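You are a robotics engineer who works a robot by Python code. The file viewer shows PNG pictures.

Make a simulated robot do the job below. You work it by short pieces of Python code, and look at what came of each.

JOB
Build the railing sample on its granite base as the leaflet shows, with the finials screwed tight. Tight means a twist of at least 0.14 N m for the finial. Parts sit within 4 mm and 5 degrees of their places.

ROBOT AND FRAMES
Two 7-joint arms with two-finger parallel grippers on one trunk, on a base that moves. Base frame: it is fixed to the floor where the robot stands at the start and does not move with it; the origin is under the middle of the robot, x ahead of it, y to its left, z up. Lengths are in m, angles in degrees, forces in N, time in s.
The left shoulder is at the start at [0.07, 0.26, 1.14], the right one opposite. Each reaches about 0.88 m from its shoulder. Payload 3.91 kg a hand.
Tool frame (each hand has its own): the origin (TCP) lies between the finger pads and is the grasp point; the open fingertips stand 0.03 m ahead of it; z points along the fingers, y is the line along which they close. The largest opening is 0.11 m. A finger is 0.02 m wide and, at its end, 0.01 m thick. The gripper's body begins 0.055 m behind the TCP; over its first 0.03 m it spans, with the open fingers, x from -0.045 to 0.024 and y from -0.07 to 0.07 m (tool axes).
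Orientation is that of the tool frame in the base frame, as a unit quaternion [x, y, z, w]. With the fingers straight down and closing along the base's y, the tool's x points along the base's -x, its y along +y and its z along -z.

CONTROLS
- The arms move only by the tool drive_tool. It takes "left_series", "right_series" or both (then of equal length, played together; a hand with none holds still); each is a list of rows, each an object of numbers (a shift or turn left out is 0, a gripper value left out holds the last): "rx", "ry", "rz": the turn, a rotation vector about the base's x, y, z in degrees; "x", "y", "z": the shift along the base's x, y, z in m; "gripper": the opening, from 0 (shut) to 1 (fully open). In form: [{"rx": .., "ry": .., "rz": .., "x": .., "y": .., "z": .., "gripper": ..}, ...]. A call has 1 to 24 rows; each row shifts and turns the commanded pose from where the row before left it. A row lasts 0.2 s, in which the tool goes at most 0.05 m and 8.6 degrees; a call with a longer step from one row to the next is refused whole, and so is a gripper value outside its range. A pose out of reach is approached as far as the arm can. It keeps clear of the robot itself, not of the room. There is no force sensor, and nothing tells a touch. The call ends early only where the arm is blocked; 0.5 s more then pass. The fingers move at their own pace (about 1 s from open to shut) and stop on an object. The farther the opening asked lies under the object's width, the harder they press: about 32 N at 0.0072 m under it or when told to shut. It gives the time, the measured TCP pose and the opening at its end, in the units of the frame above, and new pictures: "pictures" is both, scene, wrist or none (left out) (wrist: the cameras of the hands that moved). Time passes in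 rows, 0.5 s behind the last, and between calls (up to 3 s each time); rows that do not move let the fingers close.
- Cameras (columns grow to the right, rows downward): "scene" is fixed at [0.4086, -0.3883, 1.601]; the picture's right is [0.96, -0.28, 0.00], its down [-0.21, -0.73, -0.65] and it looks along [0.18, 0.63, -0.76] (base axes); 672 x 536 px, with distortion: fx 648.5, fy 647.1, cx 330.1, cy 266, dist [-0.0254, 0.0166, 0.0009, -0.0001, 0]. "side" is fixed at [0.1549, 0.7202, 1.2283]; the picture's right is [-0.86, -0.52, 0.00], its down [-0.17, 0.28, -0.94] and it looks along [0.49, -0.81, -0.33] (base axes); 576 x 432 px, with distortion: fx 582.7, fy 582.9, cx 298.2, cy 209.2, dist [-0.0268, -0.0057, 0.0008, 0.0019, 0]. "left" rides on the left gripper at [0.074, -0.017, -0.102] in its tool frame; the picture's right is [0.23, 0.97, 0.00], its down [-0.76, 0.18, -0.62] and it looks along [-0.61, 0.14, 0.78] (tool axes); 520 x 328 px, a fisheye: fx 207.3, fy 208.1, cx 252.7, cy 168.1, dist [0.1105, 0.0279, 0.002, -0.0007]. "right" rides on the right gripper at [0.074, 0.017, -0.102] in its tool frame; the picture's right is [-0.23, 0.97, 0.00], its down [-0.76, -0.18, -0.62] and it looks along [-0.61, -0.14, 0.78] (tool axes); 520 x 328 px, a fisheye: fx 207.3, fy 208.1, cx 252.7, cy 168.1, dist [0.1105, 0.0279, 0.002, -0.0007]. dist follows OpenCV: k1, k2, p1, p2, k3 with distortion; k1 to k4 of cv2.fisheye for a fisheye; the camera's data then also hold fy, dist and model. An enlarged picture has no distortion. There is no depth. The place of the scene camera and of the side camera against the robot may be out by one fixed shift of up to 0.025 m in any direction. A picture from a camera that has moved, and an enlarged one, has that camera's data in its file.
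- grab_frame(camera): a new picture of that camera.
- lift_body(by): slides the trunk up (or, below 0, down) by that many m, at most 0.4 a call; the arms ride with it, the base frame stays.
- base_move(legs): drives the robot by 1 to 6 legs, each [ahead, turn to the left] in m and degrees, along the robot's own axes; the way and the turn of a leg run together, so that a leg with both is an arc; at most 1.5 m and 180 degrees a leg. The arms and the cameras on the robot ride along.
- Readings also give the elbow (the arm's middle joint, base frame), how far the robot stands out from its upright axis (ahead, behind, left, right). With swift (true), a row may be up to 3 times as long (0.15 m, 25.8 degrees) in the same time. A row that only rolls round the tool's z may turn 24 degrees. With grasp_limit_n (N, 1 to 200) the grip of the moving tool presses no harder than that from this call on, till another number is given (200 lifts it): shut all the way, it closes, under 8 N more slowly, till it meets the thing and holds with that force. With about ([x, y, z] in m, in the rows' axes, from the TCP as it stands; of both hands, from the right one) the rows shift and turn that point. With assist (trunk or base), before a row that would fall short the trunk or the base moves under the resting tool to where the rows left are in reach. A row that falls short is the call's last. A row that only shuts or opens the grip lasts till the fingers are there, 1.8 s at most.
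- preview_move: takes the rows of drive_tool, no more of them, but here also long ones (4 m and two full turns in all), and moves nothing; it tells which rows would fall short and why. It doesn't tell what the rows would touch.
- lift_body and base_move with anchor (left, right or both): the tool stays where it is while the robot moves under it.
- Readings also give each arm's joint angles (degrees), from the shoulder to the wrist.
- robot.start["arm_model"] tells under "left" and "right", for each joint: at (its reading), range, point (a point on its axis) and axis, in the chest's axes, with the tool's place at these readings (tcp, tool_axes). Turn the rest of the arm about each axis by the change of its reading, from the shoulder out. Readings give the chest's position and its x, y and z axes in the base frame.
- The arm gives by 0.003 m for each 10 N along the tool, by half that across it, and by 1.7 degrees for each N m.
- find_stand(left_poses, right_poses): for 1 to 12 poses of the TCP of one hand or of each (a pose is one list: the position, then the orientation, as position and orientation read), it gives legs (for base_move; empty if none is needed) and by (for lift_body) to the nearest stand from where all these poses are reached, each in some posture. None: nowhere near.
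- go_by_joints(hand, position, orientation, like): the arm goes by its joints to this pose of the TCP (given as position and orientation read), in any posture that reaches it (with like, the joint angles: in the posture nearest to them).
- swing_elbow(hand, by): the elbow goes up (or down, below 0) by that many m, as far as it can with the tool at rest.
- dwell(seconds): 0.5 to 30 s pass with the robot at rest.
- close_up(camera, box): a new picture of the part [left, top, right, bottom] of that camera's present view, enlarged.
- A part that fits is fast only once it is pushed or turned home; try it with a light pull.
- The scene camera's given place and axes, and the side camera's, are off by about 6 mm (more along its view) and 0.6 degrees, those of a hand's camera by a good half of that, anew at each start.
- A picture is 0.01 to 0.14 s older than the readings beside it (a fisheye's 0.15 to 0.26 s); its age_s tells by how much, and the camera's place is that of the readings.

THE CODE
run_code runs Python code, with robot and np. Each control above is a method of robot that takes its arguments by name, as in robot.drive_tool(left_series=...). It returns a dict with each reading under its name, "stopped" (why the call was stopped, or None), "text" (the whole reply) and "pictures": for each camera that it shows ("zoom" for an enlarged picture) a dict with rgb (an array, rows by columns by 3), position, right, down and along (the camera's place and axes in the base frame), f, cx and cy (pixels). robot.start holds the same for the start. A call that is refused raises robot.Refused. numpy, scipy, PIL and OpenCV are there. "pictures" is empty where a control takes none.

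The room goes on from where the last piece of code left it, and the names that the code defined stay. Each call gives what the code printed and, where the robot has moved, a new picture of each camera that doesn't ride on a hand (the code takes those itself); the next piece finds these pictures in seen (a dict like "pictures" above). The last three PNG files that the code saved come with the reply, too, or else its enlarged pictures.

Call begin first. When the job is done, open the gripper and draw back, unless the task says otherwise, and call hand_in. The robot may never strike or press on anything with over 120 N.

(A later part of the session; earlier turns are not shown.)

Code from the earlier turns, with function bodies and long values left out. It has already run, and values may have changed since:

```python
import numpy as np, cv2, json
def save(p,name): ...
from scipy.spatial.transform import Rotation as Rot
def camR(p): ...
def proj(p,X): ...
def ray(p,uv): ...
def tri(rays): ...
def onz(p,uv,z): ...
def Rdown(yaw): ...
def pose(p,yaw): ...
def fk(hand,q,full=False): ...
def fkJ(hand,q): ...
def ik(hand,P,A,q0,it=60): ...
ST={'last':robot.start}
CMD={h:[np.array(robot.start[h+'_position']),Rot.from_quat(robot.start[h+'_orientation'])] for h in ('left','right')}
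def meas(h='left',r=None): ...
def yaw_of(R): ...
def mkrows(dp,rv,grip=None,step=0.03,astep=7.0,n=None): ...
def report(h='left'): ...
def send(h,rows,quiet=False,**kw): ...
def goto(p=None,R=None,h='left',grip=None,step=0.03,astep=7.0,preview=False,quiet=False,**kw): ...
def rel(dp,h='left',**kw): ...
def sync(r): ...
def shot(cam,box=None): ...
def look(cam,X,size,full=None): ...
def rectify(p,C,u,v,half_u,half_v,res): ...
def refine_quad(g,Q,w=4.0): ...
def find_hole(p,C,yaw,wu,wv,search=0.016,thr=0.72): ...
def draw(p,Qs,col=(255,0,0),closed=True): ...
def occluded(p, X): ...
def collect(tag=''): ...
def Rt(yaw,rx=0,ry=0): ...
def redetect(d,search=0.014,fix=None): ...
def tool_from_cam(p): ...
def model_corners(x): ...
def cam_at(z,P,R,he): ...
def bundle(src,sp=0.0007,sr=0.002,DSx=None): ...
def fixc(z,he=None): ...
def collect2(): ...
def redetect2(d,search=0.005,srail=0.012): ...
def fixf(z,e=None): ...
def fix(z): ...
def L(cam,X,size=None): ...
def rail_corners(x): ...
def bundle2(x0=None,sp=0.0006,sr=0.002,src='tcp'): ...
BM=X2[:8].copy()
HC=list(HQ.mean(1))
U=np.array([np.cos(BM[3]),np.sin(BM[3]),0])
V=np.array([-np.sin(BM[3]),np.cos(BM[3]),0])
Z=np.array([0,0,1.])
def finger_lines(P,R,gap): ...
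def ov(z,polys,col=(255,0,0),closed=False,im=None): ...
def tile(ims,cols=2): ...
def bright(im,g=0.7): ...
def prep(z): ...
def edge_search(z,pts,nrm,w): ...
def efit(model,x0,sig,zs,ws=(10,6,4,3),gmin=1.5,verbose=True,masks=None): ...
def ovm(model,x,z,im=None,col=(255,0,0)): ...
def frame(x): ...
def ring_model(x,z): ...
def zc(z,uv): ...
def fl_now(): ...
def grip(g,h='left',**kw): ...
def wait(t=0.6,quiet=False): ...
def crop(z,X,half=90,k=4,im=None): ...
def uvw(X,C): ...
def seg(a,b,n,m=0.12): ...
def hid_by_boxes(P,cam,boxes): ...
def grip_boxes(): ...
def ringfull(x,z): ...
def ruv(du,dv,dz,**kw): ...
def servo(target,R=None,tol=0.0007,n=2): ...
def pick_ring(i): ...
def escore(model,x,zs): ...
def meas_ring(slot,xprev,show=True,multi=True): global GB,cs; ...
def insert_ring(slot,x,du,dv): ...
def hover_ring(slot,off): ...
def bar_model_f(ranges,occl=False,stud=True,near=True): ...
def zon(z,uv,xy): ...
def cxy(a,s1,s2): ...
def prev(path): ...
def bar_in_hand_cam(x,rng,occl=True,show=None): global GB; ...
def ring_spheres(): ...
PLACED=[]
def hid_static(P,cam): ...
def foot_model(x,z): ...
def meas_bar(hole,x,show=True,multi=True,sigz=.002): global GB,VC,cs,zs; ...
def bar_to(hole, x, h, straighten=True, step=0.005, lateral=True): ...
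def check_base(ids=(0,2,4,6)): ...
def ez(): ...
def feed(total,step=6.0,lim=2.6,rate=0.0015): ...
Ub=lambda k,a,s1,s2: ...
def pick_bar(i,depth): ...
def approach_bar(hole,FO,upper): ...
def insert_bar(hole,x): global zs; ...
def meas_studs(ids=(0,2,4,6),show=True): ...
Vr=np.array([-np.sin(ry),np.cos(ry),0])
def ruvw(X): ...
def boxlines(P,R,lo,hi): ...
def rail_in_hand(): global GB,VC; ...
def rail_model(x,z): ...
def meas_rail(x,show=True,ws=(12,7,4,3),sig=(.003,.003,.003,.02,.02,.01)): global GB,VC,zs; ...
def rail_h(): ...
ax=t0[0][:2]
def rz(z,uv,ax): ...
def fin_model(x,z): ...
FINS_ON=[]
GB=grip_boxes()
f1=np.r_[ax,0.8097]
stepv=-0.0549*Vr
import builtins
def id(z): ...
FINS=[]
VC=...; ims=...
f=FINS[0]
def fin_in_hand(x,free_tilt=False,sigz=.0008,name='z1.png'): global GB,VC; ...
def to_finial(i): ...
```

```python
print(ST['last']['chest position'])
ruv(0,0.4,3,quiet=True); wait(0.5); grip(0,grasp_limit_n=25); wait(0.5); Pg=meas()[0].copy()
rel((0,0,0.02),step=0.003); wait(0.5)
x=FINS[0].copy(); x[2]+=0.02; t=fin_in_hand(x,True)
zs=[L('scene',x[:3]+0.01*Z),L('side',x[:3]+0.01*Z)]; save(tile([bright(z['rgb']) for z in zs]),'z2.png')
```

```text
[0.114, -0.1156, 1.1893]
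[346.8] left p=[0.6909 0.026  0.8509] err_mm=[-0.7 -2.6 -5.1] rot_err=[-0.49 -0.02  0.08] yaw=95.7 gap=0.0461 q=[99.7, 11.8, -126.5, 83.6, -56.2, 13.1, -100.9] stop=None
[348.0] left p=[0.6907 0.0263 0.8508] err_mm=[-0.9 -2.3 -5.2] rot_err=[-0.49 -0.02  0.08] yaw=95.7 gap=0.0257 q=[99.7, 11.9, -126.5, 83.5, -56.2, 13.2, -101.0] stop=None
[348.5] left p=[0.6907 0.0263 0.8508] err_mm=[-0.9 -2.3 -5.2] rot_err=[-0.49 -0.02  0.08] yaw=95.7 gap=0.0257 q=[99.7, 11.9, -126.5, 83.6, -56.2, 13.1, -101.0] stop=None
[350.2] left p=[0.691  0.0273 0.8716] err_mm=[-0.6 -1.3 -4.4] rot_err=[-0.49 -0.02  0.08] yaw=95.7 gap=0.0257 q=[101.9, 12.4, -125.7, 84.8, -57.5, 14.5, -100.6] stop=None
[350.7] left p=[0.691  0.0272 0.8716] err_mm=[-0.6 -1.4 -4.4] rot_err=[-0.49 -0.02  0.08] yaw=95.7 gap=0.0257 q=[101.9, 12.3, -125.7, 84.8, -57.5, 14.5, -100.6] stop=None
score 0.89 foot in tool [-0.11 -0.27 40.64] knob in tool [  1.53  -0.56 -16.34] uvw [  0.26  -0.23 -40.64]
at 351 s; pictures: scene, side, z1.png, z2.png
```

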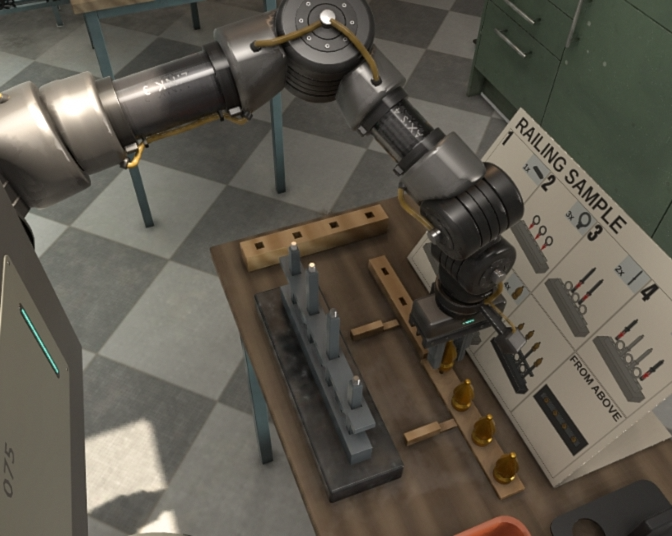

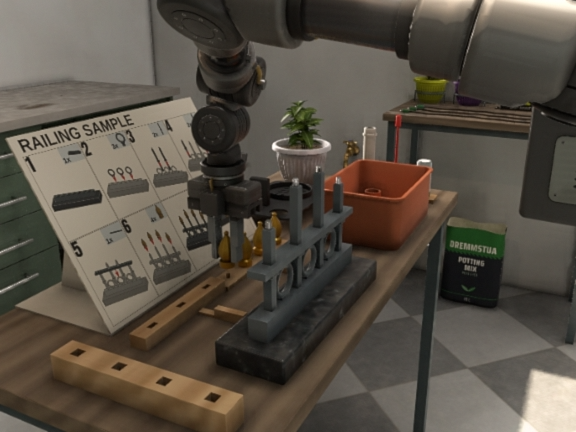

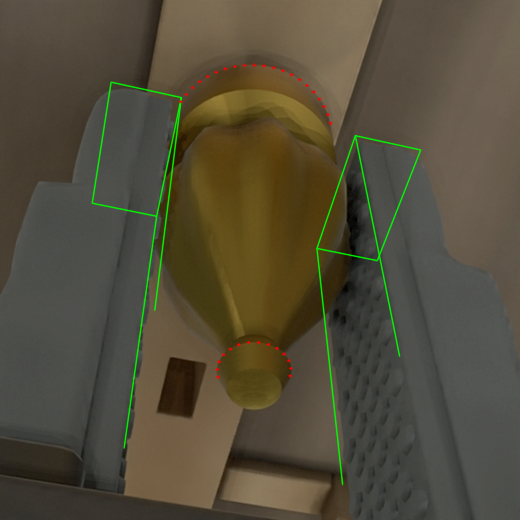

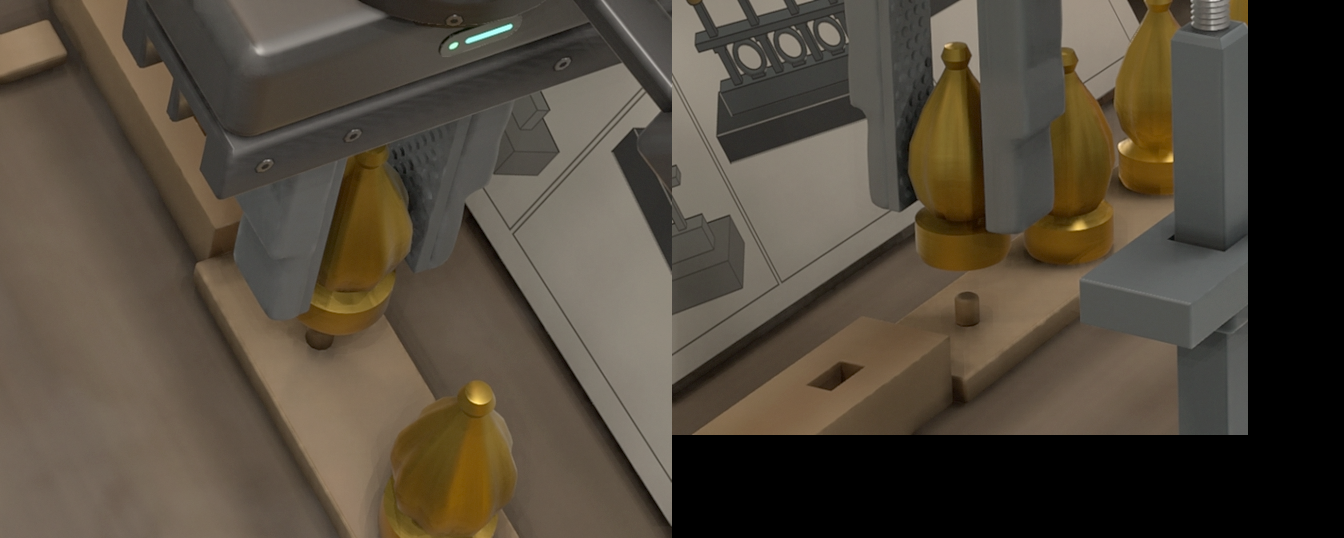

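```python
CMD['left'][0]=CMD['left'][0]+np.array([-0.0007,-0.0014,-0.0042])
def roll(deg,dz=0.0,astep=8.4,quiet=True,**kw):
    return send('left',mkrows(np.array([0,0,dz]),np.array([0,0,deg]),astep=astep),quiet=quiet,**kw)
def j7(): return ST['last']['left_joint angles'][6]
def meas_fin(k,x,show=True,tilt=0.012,multi=True):
    global GB,VC,zs; GB=grip_boxes(); VC={}; c=x[:3]+0.022*Z
    zs=[L('scene',c),L('side',c)]; best=None
    for du,dv in ([(0,0),(1.2,0),(-1.2,0),(0,2),(0,-2)] if multi else [(0,0)]):
        x1=x.copy(); x1[:3]+=(du*U+dv*V)/1000; x1[3:]=0
        y=efit(fin_model,x1,[.002,.002,.002,tilt,tilt,0],zs,ws=(12,7,4,3),verbose=False); sc=escore(fin_model,y,zs)
        if best is None or sc>best[0]: best=(sc,y)
    x=best[1]; print('score',round(best[0],2),'foot',uvw(x[:3],HC[k]),'tilt',np.degrees(x[3:5]).round(2),'tcp',uvw(meas()[0],HC[k]),'cmd',uvw(CMD['left'][0],HC[k]),'j7',j7())
    if show: save(tile([ovm(fin_model,x,crop(z,c,200 if z['cam']=='side' else 160,1 if False else 2)) if False else ovm(fin_model,x,z) for z in zs]),'z2.png')
    return x
goto((CMD['left'][0][0],CMD['left'][0][1],1.09),quiet=True)
goto((HC[0][0],HC[0][1],1.09),Rdown(94.5),quiet=True)
goto((HC[0][0],HC[0][1],BM[2]+0.120+0.041+0.008),step=0.012,quiet=True); wait(0.7)
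xf=meas_fin(0,np.r_[meas()[0]-0.041*Z,0,0,0]); save(tile([ovm(fin_model,xf,z) for z in zs]),'z1.png')
roll(180); wait(0.7); xf=meas_fin(0,xf)
```

```text
[357.0] left p=[0.5133 0.1641 1.0365] err_mm=[-0.2 -1.1  1. ] rot_err=[-0.24 -0.09  0.28] yaw=94.8 gap=0.0257 q=[130.7, 43.1, -121.2, 135.1, -68.2, 18.9, -86.9] stop=None
score 0.62 foot [ -0.51  -0.37 128.34] tilt [0.68 0.15] tcp [ -0.25  -1.06 169.98] cmd [  0.  -0. 169.] j7 -86.9
[362.5] left p=[0.5148 0.1653 1.0352] err_mm=[ 1.3  0.1 -0.3] rot_err=[0.16 0.01 0.12] yaw=-85.4 gap=0.0257 q=[131.1, 42.3, -122.4, 134.9, -67.6, 18.8, 93.1] stop=None
score 0.67 foot [  0.39  -0.38 127.09] tilt [-2.16 -1.62] tcp [  1.35   0.02 168.68] cmd [  0.  -0. 169.] j7 93.1
at 363 s; pictures: scene, side, z1.png, z2.png
```

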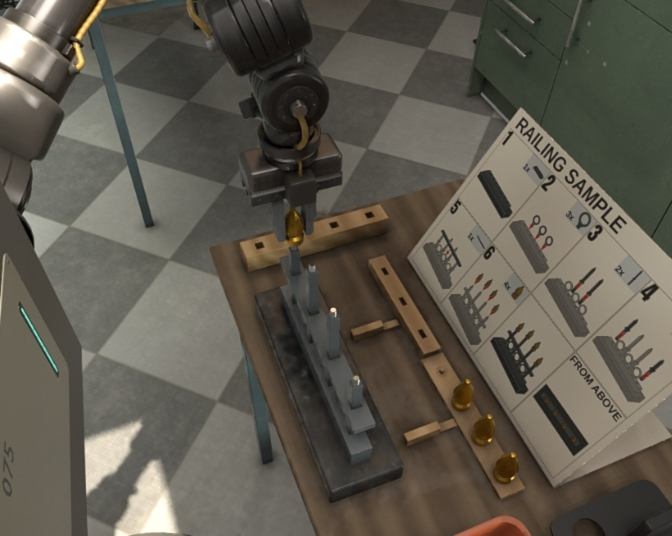

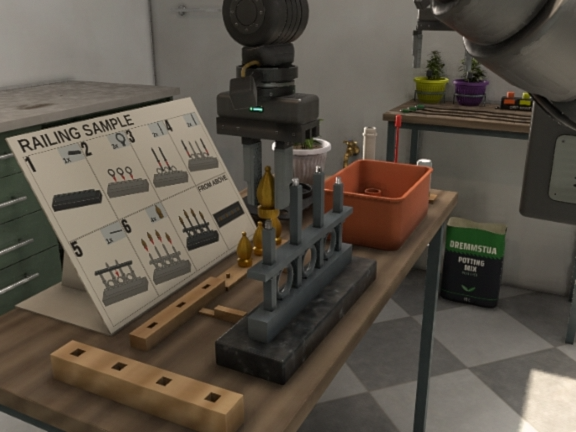

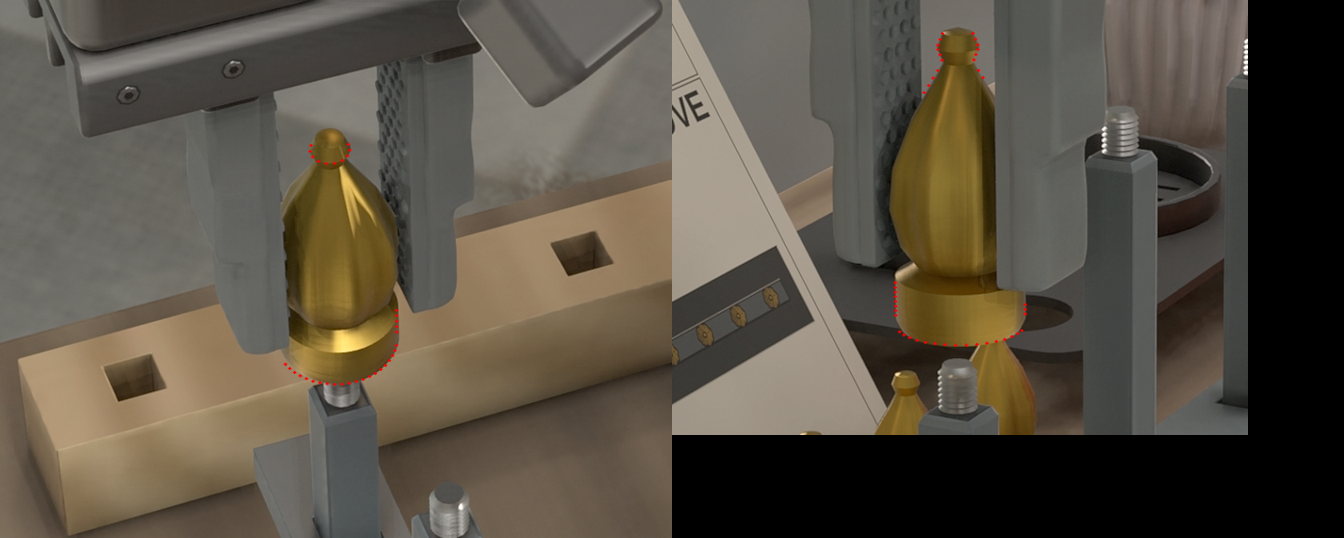

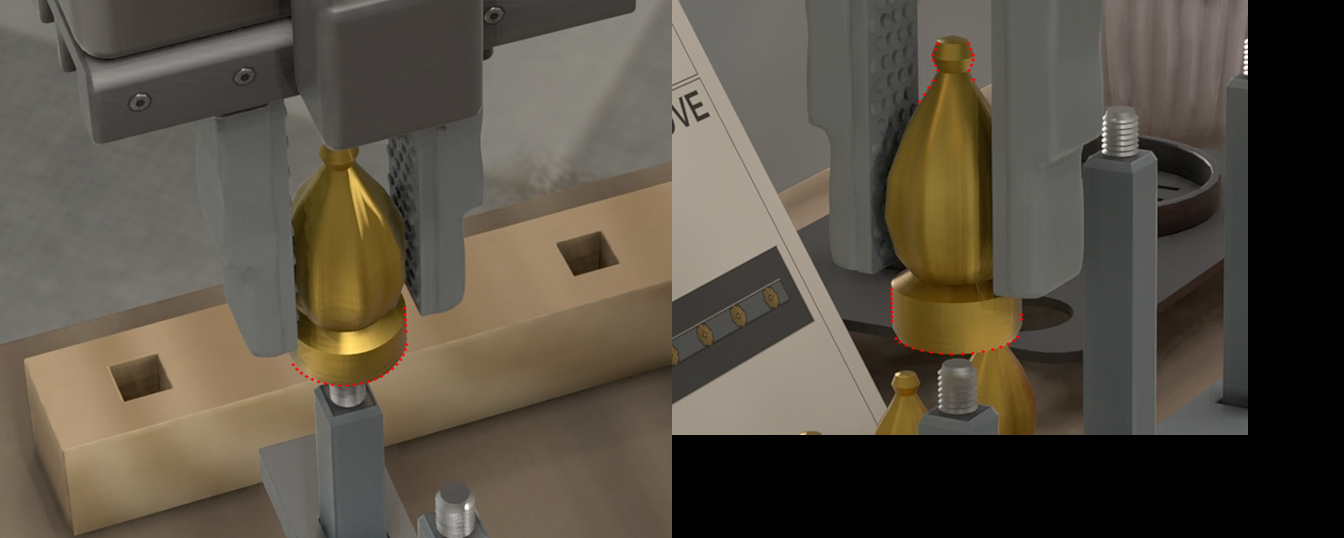

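```python
roll(158-j7()); wait(0.6); xf=meas_fin(0,xf,False,tilt=0.004)
f=uvw(xf[:3],HC[0]); ruv(-f[0]+0.1,-f[1],-(f[2]-123),step=0.001,quiet=True); wait(0.5); xf[:3]=HC[0]+0.123*Z
xf=meas_fin(0,xf,False,tilt=0.004)
for k in range(5):
    ruv(0,0,-2,step=0.001,quiet=True); wait(0.5,True); h0=uvw(xf[:3],HC[0])[2]; xf[2]-=0.001
    xf=meas_fin(0,xf,True,tilt=0.004,multi=False); h=uvw(xf[:3],HC[0])[2]; print('   ez',round(ez(),1))
    if h0-h<0.5: break
```

```text
[365.2] left p=[0.5147 0.1642 1.0359] err_mm=[ 1.2 -1.   0.4] rot_err=[-0.07  0.25 -0.02] yaw=-20.6 gap=0.0257 q=[131.7, 42.1, -123.5, 134.6, -66.5, 19.2, 157.6] stop=None
score 0.62 foot [  0.06  -1.12 126.91] tilt [-0.06 -0.01] tcp [  1.16  -1.07 169.38] cmd [  0.  -0. 169.] j7 157.6
[366.9] left p=[0.5153 0.1654 1.0318] err_mm=[ 1.9 -0.9  0.2] rot_err=[-0.07  0.25 -0.02] yaw=-20.6 gap=0.0257 q=[131.1, 42.2, -123.7, 134.6, -66.5, 18.5, 157.4] stop=None
score 0.57 foot [  0.68  -0.1  123.21] tilt [-0.1  -0.02] tcp [  1.85   0.08 165.28] cmd [  0.04   1.12 165.09] j7 157.4
score 0.6 foot [ -0.01   0.32 121.75] tilt [-0.11  0.02] tcp [  0.6   -0.52 163.58] cmd [  0.04   1.12 163.09] j7 157.5
   ez 0.5
score 0.67 foot [  0.25   0.31 119.3 ] tilt [-0.1  -0.03] tcp [  1.08   0.44 161.68] cmd [  0.04   1.12 161.09] j7 157.4
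   ez 0.6
score 0.62 foot [ -0.21   0.58 117.36] tilt [-0.21 -0.02] tcp [ -0.16   0.04 158.78] cmd [  0.04   1.12 159.09] j7 157.5
   ez -0.3
score 0.62 foot [ -0.66   0.71 115.91] tilt [-0.2  -0.13] tcp [ -0.36  -0.04 158.28] cmd [  0.04   1.12 157.09] j7 157.6
   ez 1.2
score 0.67 foot [ -0.5    0.09 116.09] tilt [-1.79 -1.11] tcp [ -0.39  -0.34 158.18] cmd [  0.04   1.12 155.09] j7 157.6
   ez 3.1
at 372 s; pictures: scene, side, z2.png
```

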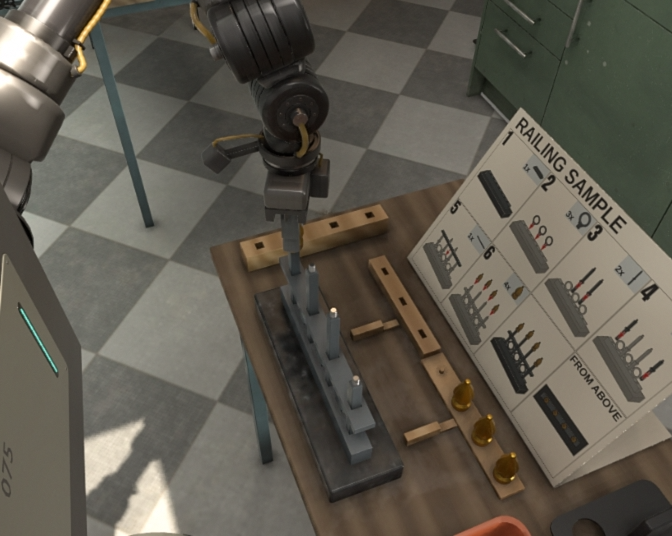

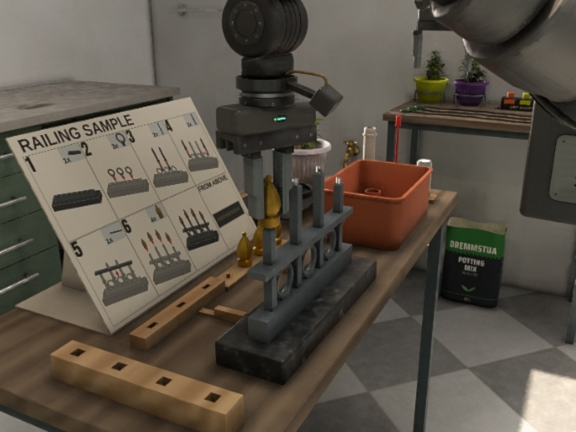

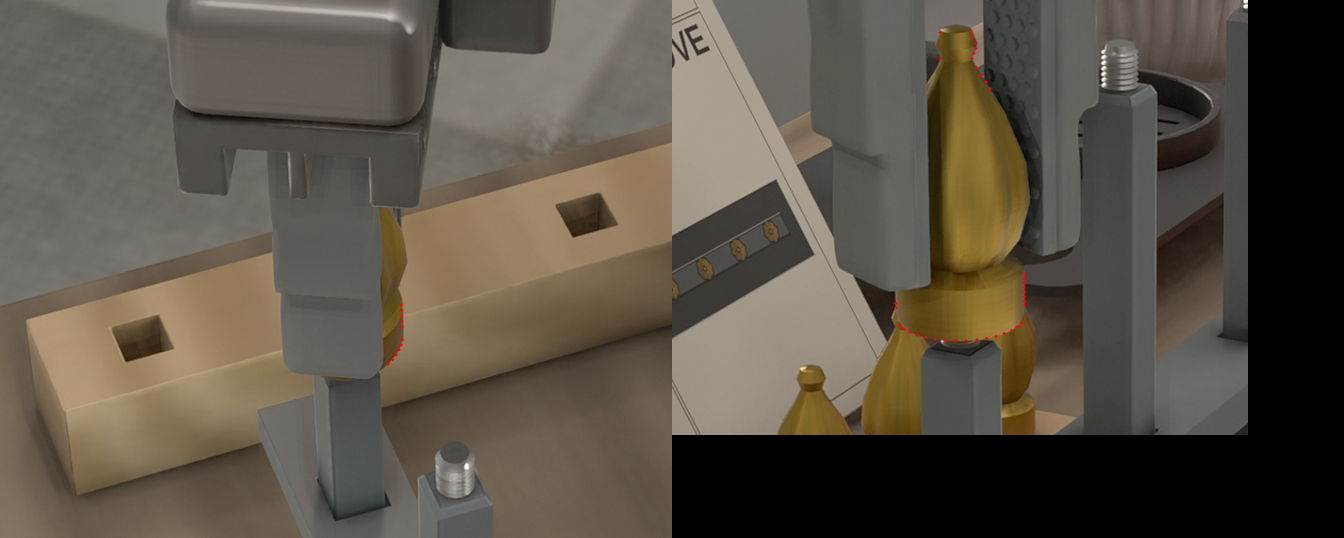

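```python
def yerr(): return np.degrees((meas()[1]*CMD['left'][1].inv()).as_rotvec())[2]
def foot_h(k,h0):
    # height of the finial's foot from the side camera alone
    global GB,VC; GB=grip_boxes(); VC={}
    x=np.r_[HC[k]+h0/1000*Z,0,0,0]; z=L('side',x[:3]+0.022*Z)
    y=efit(fin_model,x,[.0005,.0005,.003,0,0,0],[z],ws=(12,7,4,3),verbose=False)
    return uvw(y[:3],HC[k])[2],z,y
LOG=[]
def step_turn(k,deg,dz,h):
    roll(-deg,dz=dz/1000); wait(0.5,True); h,z,y=foot_h(k,h); e=uvw(meas()[0],CMD['left'][0])
    zh=shot('left',[195,70,305,180]); LOG.append((j7(),h,z,zh))
    print(f'j7 {j7():7.1f} foot {h:.2f} err {e} yawlag {yerr():.2f} gap {ST["last"]["left_finger_gap"]}'); return h
ruv(0,0,0.6,quiet=True,grasp_limit_n=20); h=116
h=step_turn(0,0.001,0,h)
for i in range(4): h=step_turn(0,30,-0.1,h)
save(tile([cv2.resize(bright(l[3]['rgb']),(340,340)) for l in LOG],3),'z1.png'); save(bright(LOG[-1][2]['rgb']),'z2.png')
```

```text
j7   157.8 foot 115.67 err [ 0.9  -2.37  2.59] yawlag 0.09 gap 0.0261
j7   128.2 foot 115.66 err [ 0.88 -2.67  2.59] yawlag 0.19 gap 0.0261
j7    97.7 foot 115.34 err [-0.24 -0.37  1.69] yawlag 0.26 gap 0.0261
j7    67.9 foot 115.38 err [-0.1  -1.09  1.59] yawlag 0.08 gap 0.0261
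j7    37.9 foot 115.28 err [-0.01 -1.29  1.59] yawlag -0.14 gap 0.0261
at 380 s; pictures: scene, side, z1.png, z2.png
```

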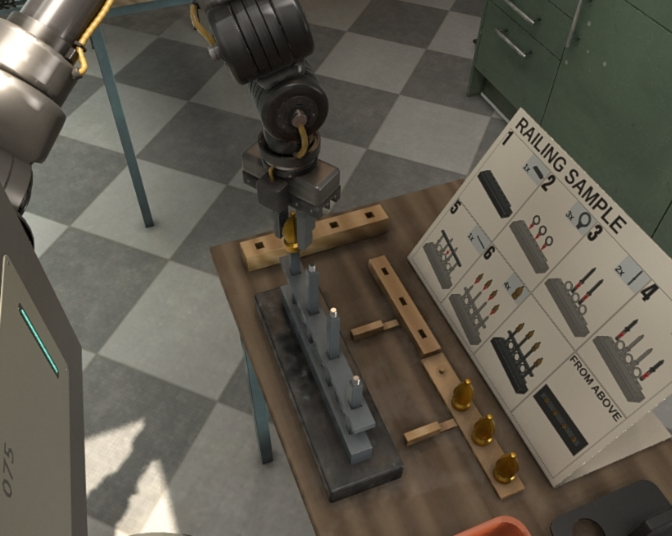

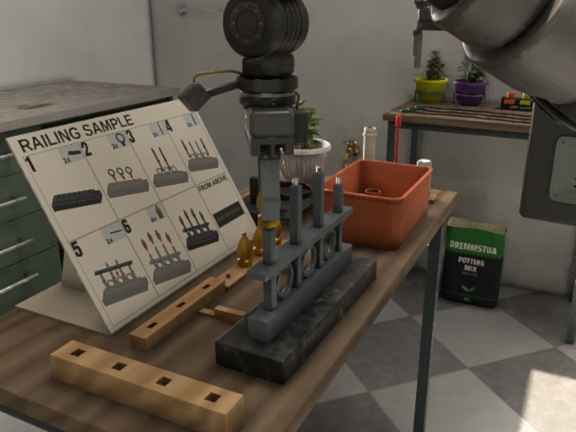

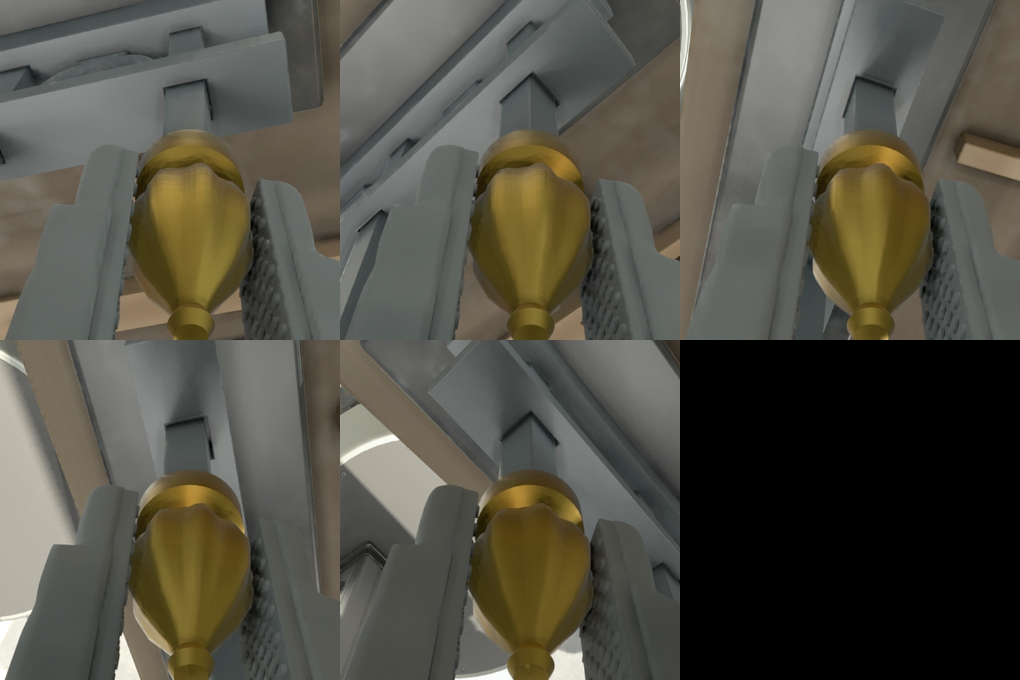

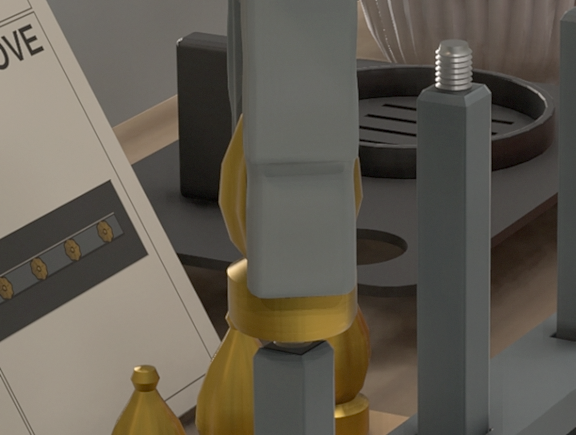

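```python
LOG=[]
for i in range(6): h=step_turn(0,33,-0.12,h)
save(tile([cv2.resize(bright(l[3]['rgb']),(340,340)) for l in LOG],3),'z1.png'); save(bright(LOG[-1][2]['rgb']),'z2.png')
```

```text
j7     5.1 foot 115.19 err [ 0.1  -1.1   1.61] yawlag 0.25 gap 0.0261
j7   -28.1 foot 115.21 err [ 0.01 -1.    1.63] yawlag 0.00 gap 0.0261
j7   -61.0 foot 115.19 err [-0.02 -1.39  1.65] yawlag 0.11 gap 0.0261
j7   -94.1 foot 114.70 err [-0.19 -0.98  1.67] yawlag 0.01 gap 0.0261
j7  -127.3 foot 114.59 err [-0.44 -1.66  2.19] yawlag 0.01 gap 0.0261
j7  -160.0 foot 114.51 err [-0.24 -1.68  2.21] yawlag 0.16 gap 0.0261
at 391 s; pictures: scene, side, z1.png, z2.png
```

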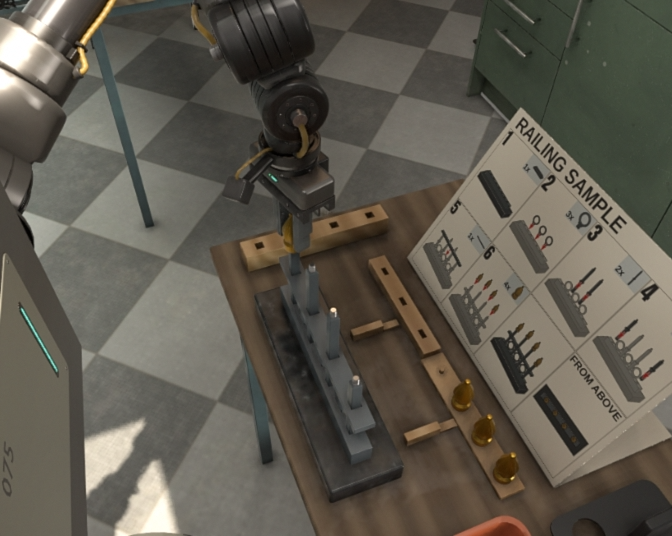

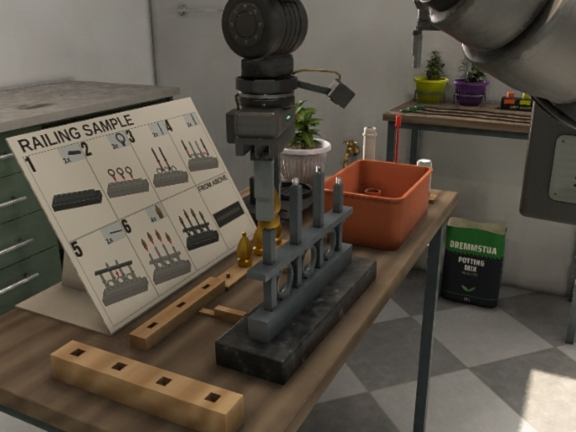

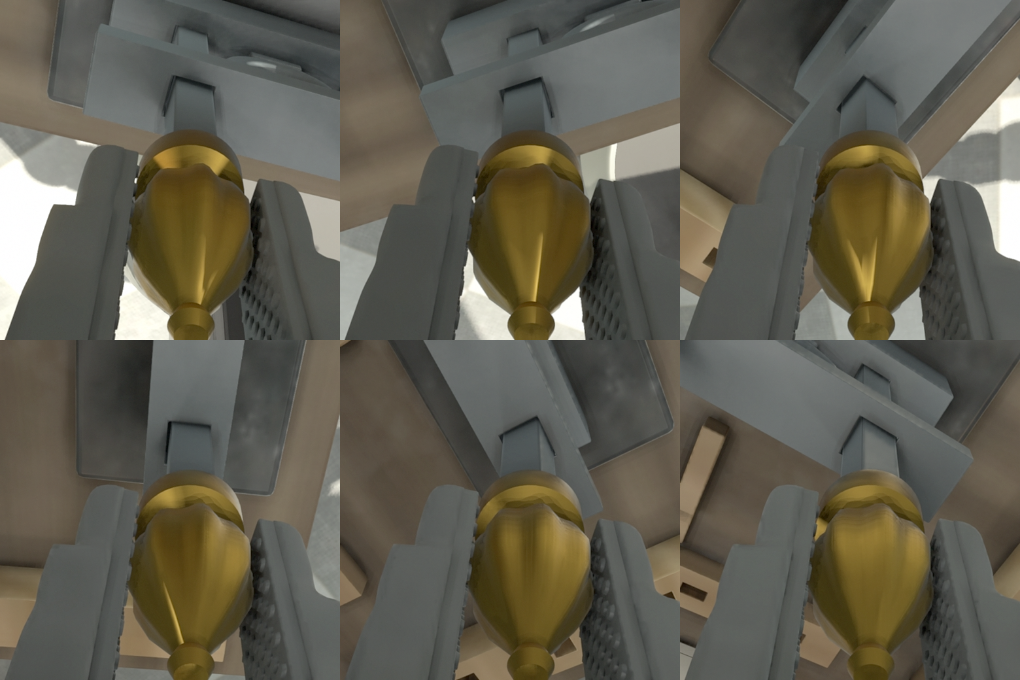

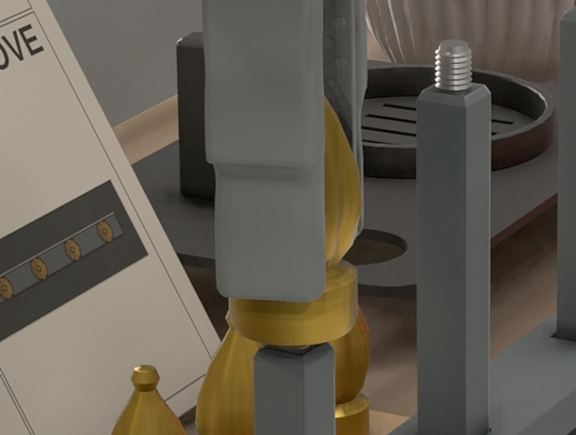

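```python
def regrip(F,unload=1.5,pre=1.0,to=155):
    ruv(0,0,unload,quiet=True); send('left',[dict(gripper=0.36)],quiet=True,grasp_limit_n=F)
    assert ST['last']['left_finger_gap']>0.036
    back=np.floor((to+8-j7())/45)*45; roll(back); wait(0.5,True); e0=uvw(meas()[0],CMD['left'][0]); y0=yerr()
    send('left',[dict(gripper=0.0)],quiet=True,grasp_limit_n=F); wait(0.5,True)
    print('regrip: free err',e0,'yaw',round(y0,2),'gap',ST['last']['left_finger_gap'],'j7',j7())
    ruv(0,0,-pre,quiet=True)
def stroke(k,h,n=7,deg=45,lim=0.5):
    global LOG; LOG=[]; tight=False
    for i in range(n):
        if j7()-deg<-166: break
        h=step_turn(k,deg,-1.25*deg/360,h)
        if yerr()>lim: tight=True; break
    save(tile([cv2.resize(bright(l[3]['rgb']),(340,340)) for l in LOG],4),'z1.png'); save(bright(LOG[-1][2]['rgb']),'z2.png')
    return h,tight
regrip(18); h,tight=stroke(0,h)
```

```text
regrip: free err [-0.66 -1.84  2.51] yaw 0.17 gap 0.0255 j7 154.6
j7   109.4 foot 114.41 err [-0.73 -1.54  3.16] yawlag -0.11 gap 0.0255
j7    64.7 foot 114.31 err [-1.03 -1.51  3.22] yawlag -0.07 gap 0.0255
j7    20.2 foot 114.09 err [-0.33 -1.47  3.18] yawlag -0.08 gap 0.0255
j7   -24.6 foot 114.02 err [ 0.64 -0.65  2.83] yawlag 0.28 gap 0.0255
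j7   -69.9 foot 114.00 err [ 0.85 -0.56  2.79] yawlag -0.05 gap 0.0255
j7  -114.8 foot 113.68 err [ 0.65 -0.55  2.84] yawlag 0.19 gap 0.0255
j7  -160.1 foot 113.56 err [ 0.17 -1.51  2.7 ] yawlag 0.03 gap 0.0255
at 418 s; pictures: scene, side, z1.png, z2.png
```

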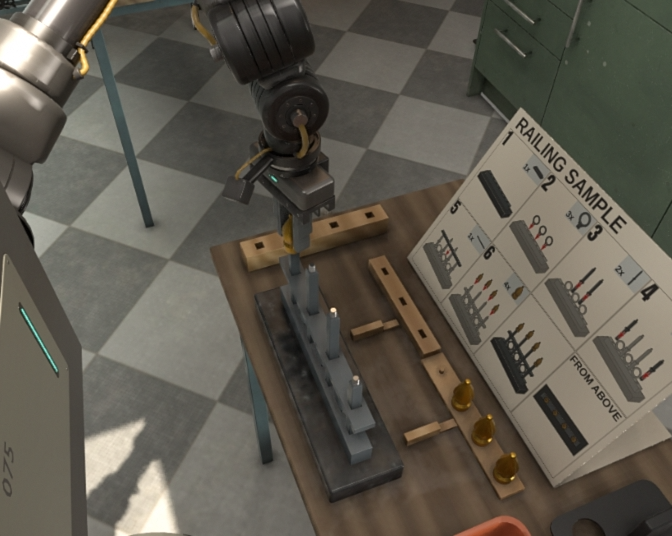

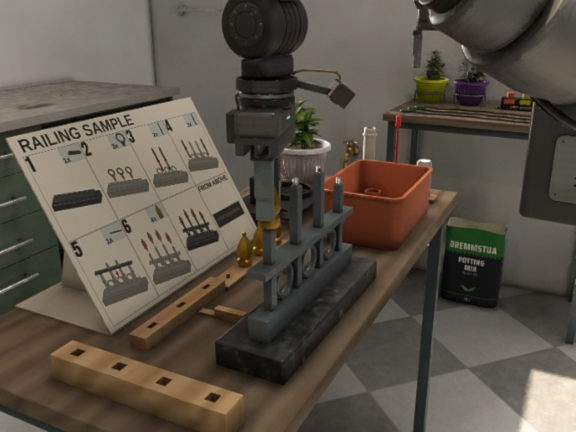

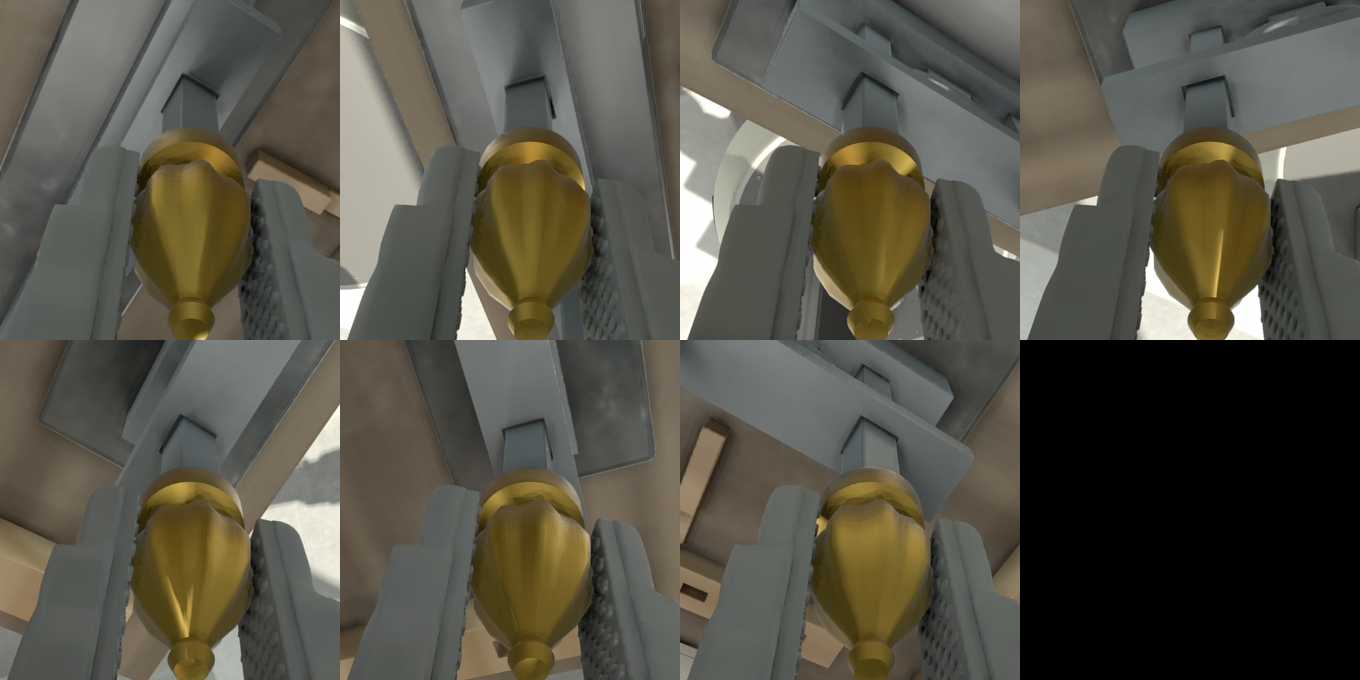

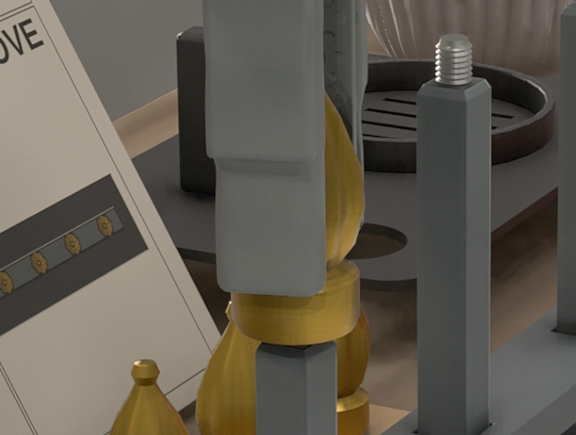

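```python
def regrip(k,h,F,pre=0.8,to=155):
    ruv(0,0,0.5,quiet=True); send('left',[dict(gripper=0.36)],quiet=True,grasp_limit_n=F)
    assert ST['last']['left_finger_gap']>0.036
    f0=uvw(meas()[0],HC[k])
    back=np.floor((to+8-j7())/45)*45; roll(back); wait(0.5,True); f=(uvw(meas()[0],HC[k])+f0)/2
    d=np.array([0.2,-0.3,h+41.5])-f; d[:2]*=0.6
    if np.abs(d).max()>0.6: ruv(*d,step=0.002,quiet=True); wait(0.5,True)
    e0=uvw(meas()[0],CMD['left'][0]); y0=yerr()
    send('left',[dict(gripper=0.0)],quiet=True,grasp_limit_n=F); wait(0.5,True)
    print('regrip: tcp',uvw(meas()[0],HC[k]),'free err',e0,'yaw',round(y0,2),'gap',ST['last']['left_finger_gap'],'j7',j7())
    ruv(0,0,-pre,quiet=True)
regrip(0,h,18); h,tight=stroke(0,h)
if not tight:
    regrip(0,h,18); h,tight=stroke(0,h)
```

```text
regrip: tcp [ -0.5   -0.43 155.58] free err [ 1.03 -1.99  3.47] yaw -0.05 gap 0.0262 j7 154.9
j7   110.2 foot 113.39 err [-0.4  -1.07  3.63] yawlag 0.11 gap 0.0262
j7    65.2 foot 113.12 err [-0.21 -1.18  3.68] yawlag -0.07 gap 0.0262
j7    20.2 foot 112.96 err [-0.03 -1.4   3.64] yawlag -0.08 gap 0.0262
j7   -24.7 foot 112.90 err [-0.17 -0.59  3.4 ] yawlag 0.06 gap 0.0262
j7   -69.7 foot 112.84 err [-0.16 -0.49  3.45] yawlag 0.36 gap 0.0262
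j7  -114.9 foot 112.48 err [-0.16 -0.49  3.41] yawlag 0.19 gap 0.0262
j7  -160.0 foot 112.46 err [ 0.04 -0.5   3.46] yawlag 0.03 gap 0.0262
regrip: tcp [ -0.23   0.35 154.18] free err [0.93 0.08 3.38] yaw 0.28 gap 0.0256 j7 155.0
j7   110.4 foot 112.96 err [-0.02 -0.54  4.34] yawlag 0.11 gap 0.0256
j7    65.2 foot 112.45 err [ 0.01 -0.14  4.3 ] yawlag 0.03 gap 0.0256
j7    20.9 foot 112.23 err [-0.14 -0.83  4.35] yawlag 0.28 gap 0.0256
j7   -24.7 foot 111.57 err [ 1.52 -2.57  4.51] yawlag -0.05 gap 0.0256
j7   -69.4 foot 111.57 err [ 0.24 -1.07  4.17] yawlag 0.20 gap 0.0256
j7  -115.0 foot 110.98 err [ 0.23 -1.16  4.52] yawlag 0.03 gap 0.0256
j7  -159.7 foot 111.02 err [ 0.24 -1.07  4.58] yawlag 0.39 gap 0.0256
at 475 s; pictures: scene, side, z1.png, z2.png
```

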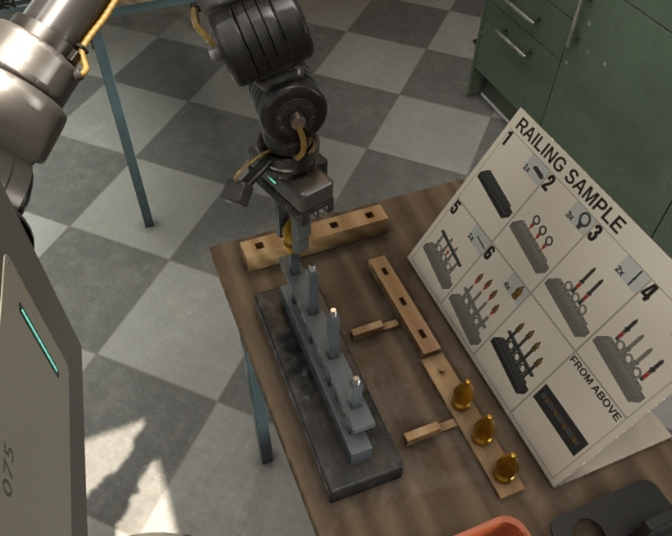

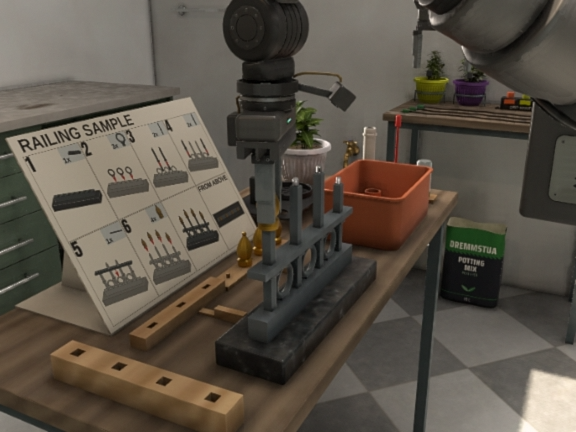

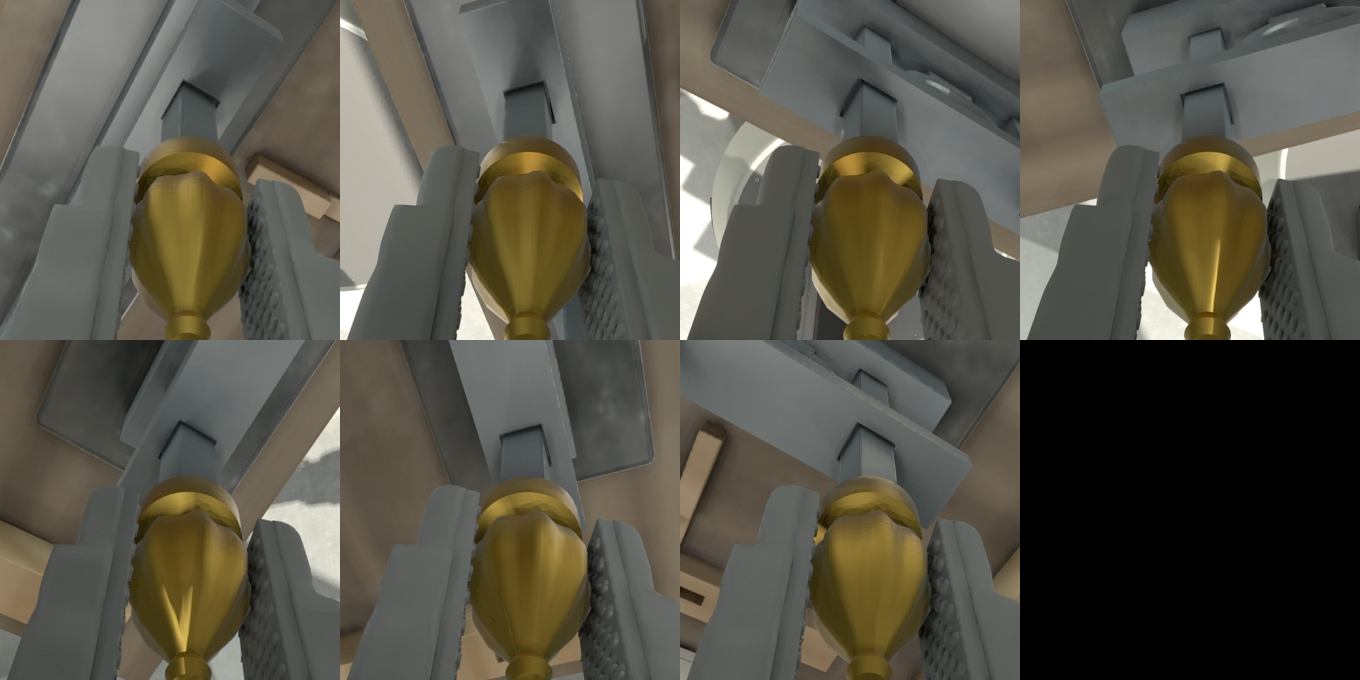

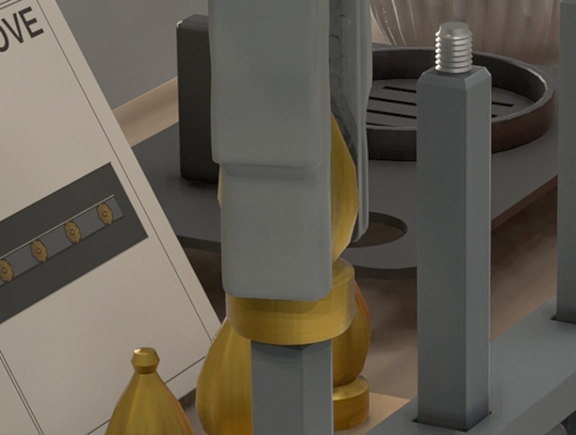

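```python
def regrip(k,h,F,pre=0.8,to=155,centre=True):
    ruv(0,0,0.5,quiet=True); send('left',[dict(gripper=0.36)],quiet=True,grasp_limit_n=F)
    assert ST['last']['left_finger_gap']>0.036
    back=np.floor((to+8-j7())/45)*45
    if back>0: roll(back)
    wait(0.6,True)
    dz=h+41.5-uvw(meas()[0],HC[k])[2]
    for it in range(2):
        t=fin_in_hand(np.r_[HC[k]+h/1000*Z,0,0,0],name='z3.png'); d=meas()[1].apply([t[0]-0.0,t[1]+0.3,0])/1000; d[2]=dz/1000 if abs(dz)>1 else 0; dz=0
        assert np.abs(d).max()<0.005
        if np.abs(d).max()<0.0007: break
        rel(d*[0.85,0.85,1],step=0.002,quiet=True); wait(0.6,True)
    e0=uvw(meas()[0],CMD['left'][0]); y0=yerr()
    send('left',[dict(gripper=0.0)],quiet=True,grasp_limit_n=F); wait(0.5,True)
    print('regrip: tcp',uvw(meas()[0],HC[k]),'free err',e0,'yaw',round(y0,2),'gap',ST['last']['left_finger_gap'],'j7',j7())
    ruv(0,0,-pre,quiet=True)
regrip(0,h,18); h,tight=stroke(0,h,n=14,deg=22.5)
```

```text
score 0.75 foot in tool [-2.32  0.37 44.94] knob in tool [ -1.96   0.41 -12.06] uvw [  1.99  -0.61 -44.95]
score 0.73 foot in tool [-0.6   0.12 41.12] knob in tool [ -0.24   0.16 -15.87] uvw [  0.37  -0.03 -41.13]
regrip: tcp [  1.75   1.29 150.08] free err [ 0.13 -0.61  4.34] yaw -0.05 gap 0.0265 j7 154.7
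j7   132.2 foot 111.27 err [ 0.05 -0.4   4.02] yawlag 0.05 gap 0.0265
j7   110.3 foot 111.08 err [-0.19 -0.79  3.99] yawlag 0.36 gap 0.0265
j7    87.4 foot 110.58 err [-0.27 -0.58  4.07] yawlag 0.13 gap 0.0265
j7    65.2 foot 110.61 err [-0.15 -0.39  4.05] yawlag 0.44 gap 0.0265
j7    42.5 foot 110.78 err [ 0.11 -0.81  4.03] yawlag 0.15 gap 0.0265
j7    20.2 foot 110.91 err [ 0.01 -0.8   4.01] yawlag 0.61 gap 0.0265
at 500 s; pictures: scene, side, z3.png, z1.png, z2.png
```

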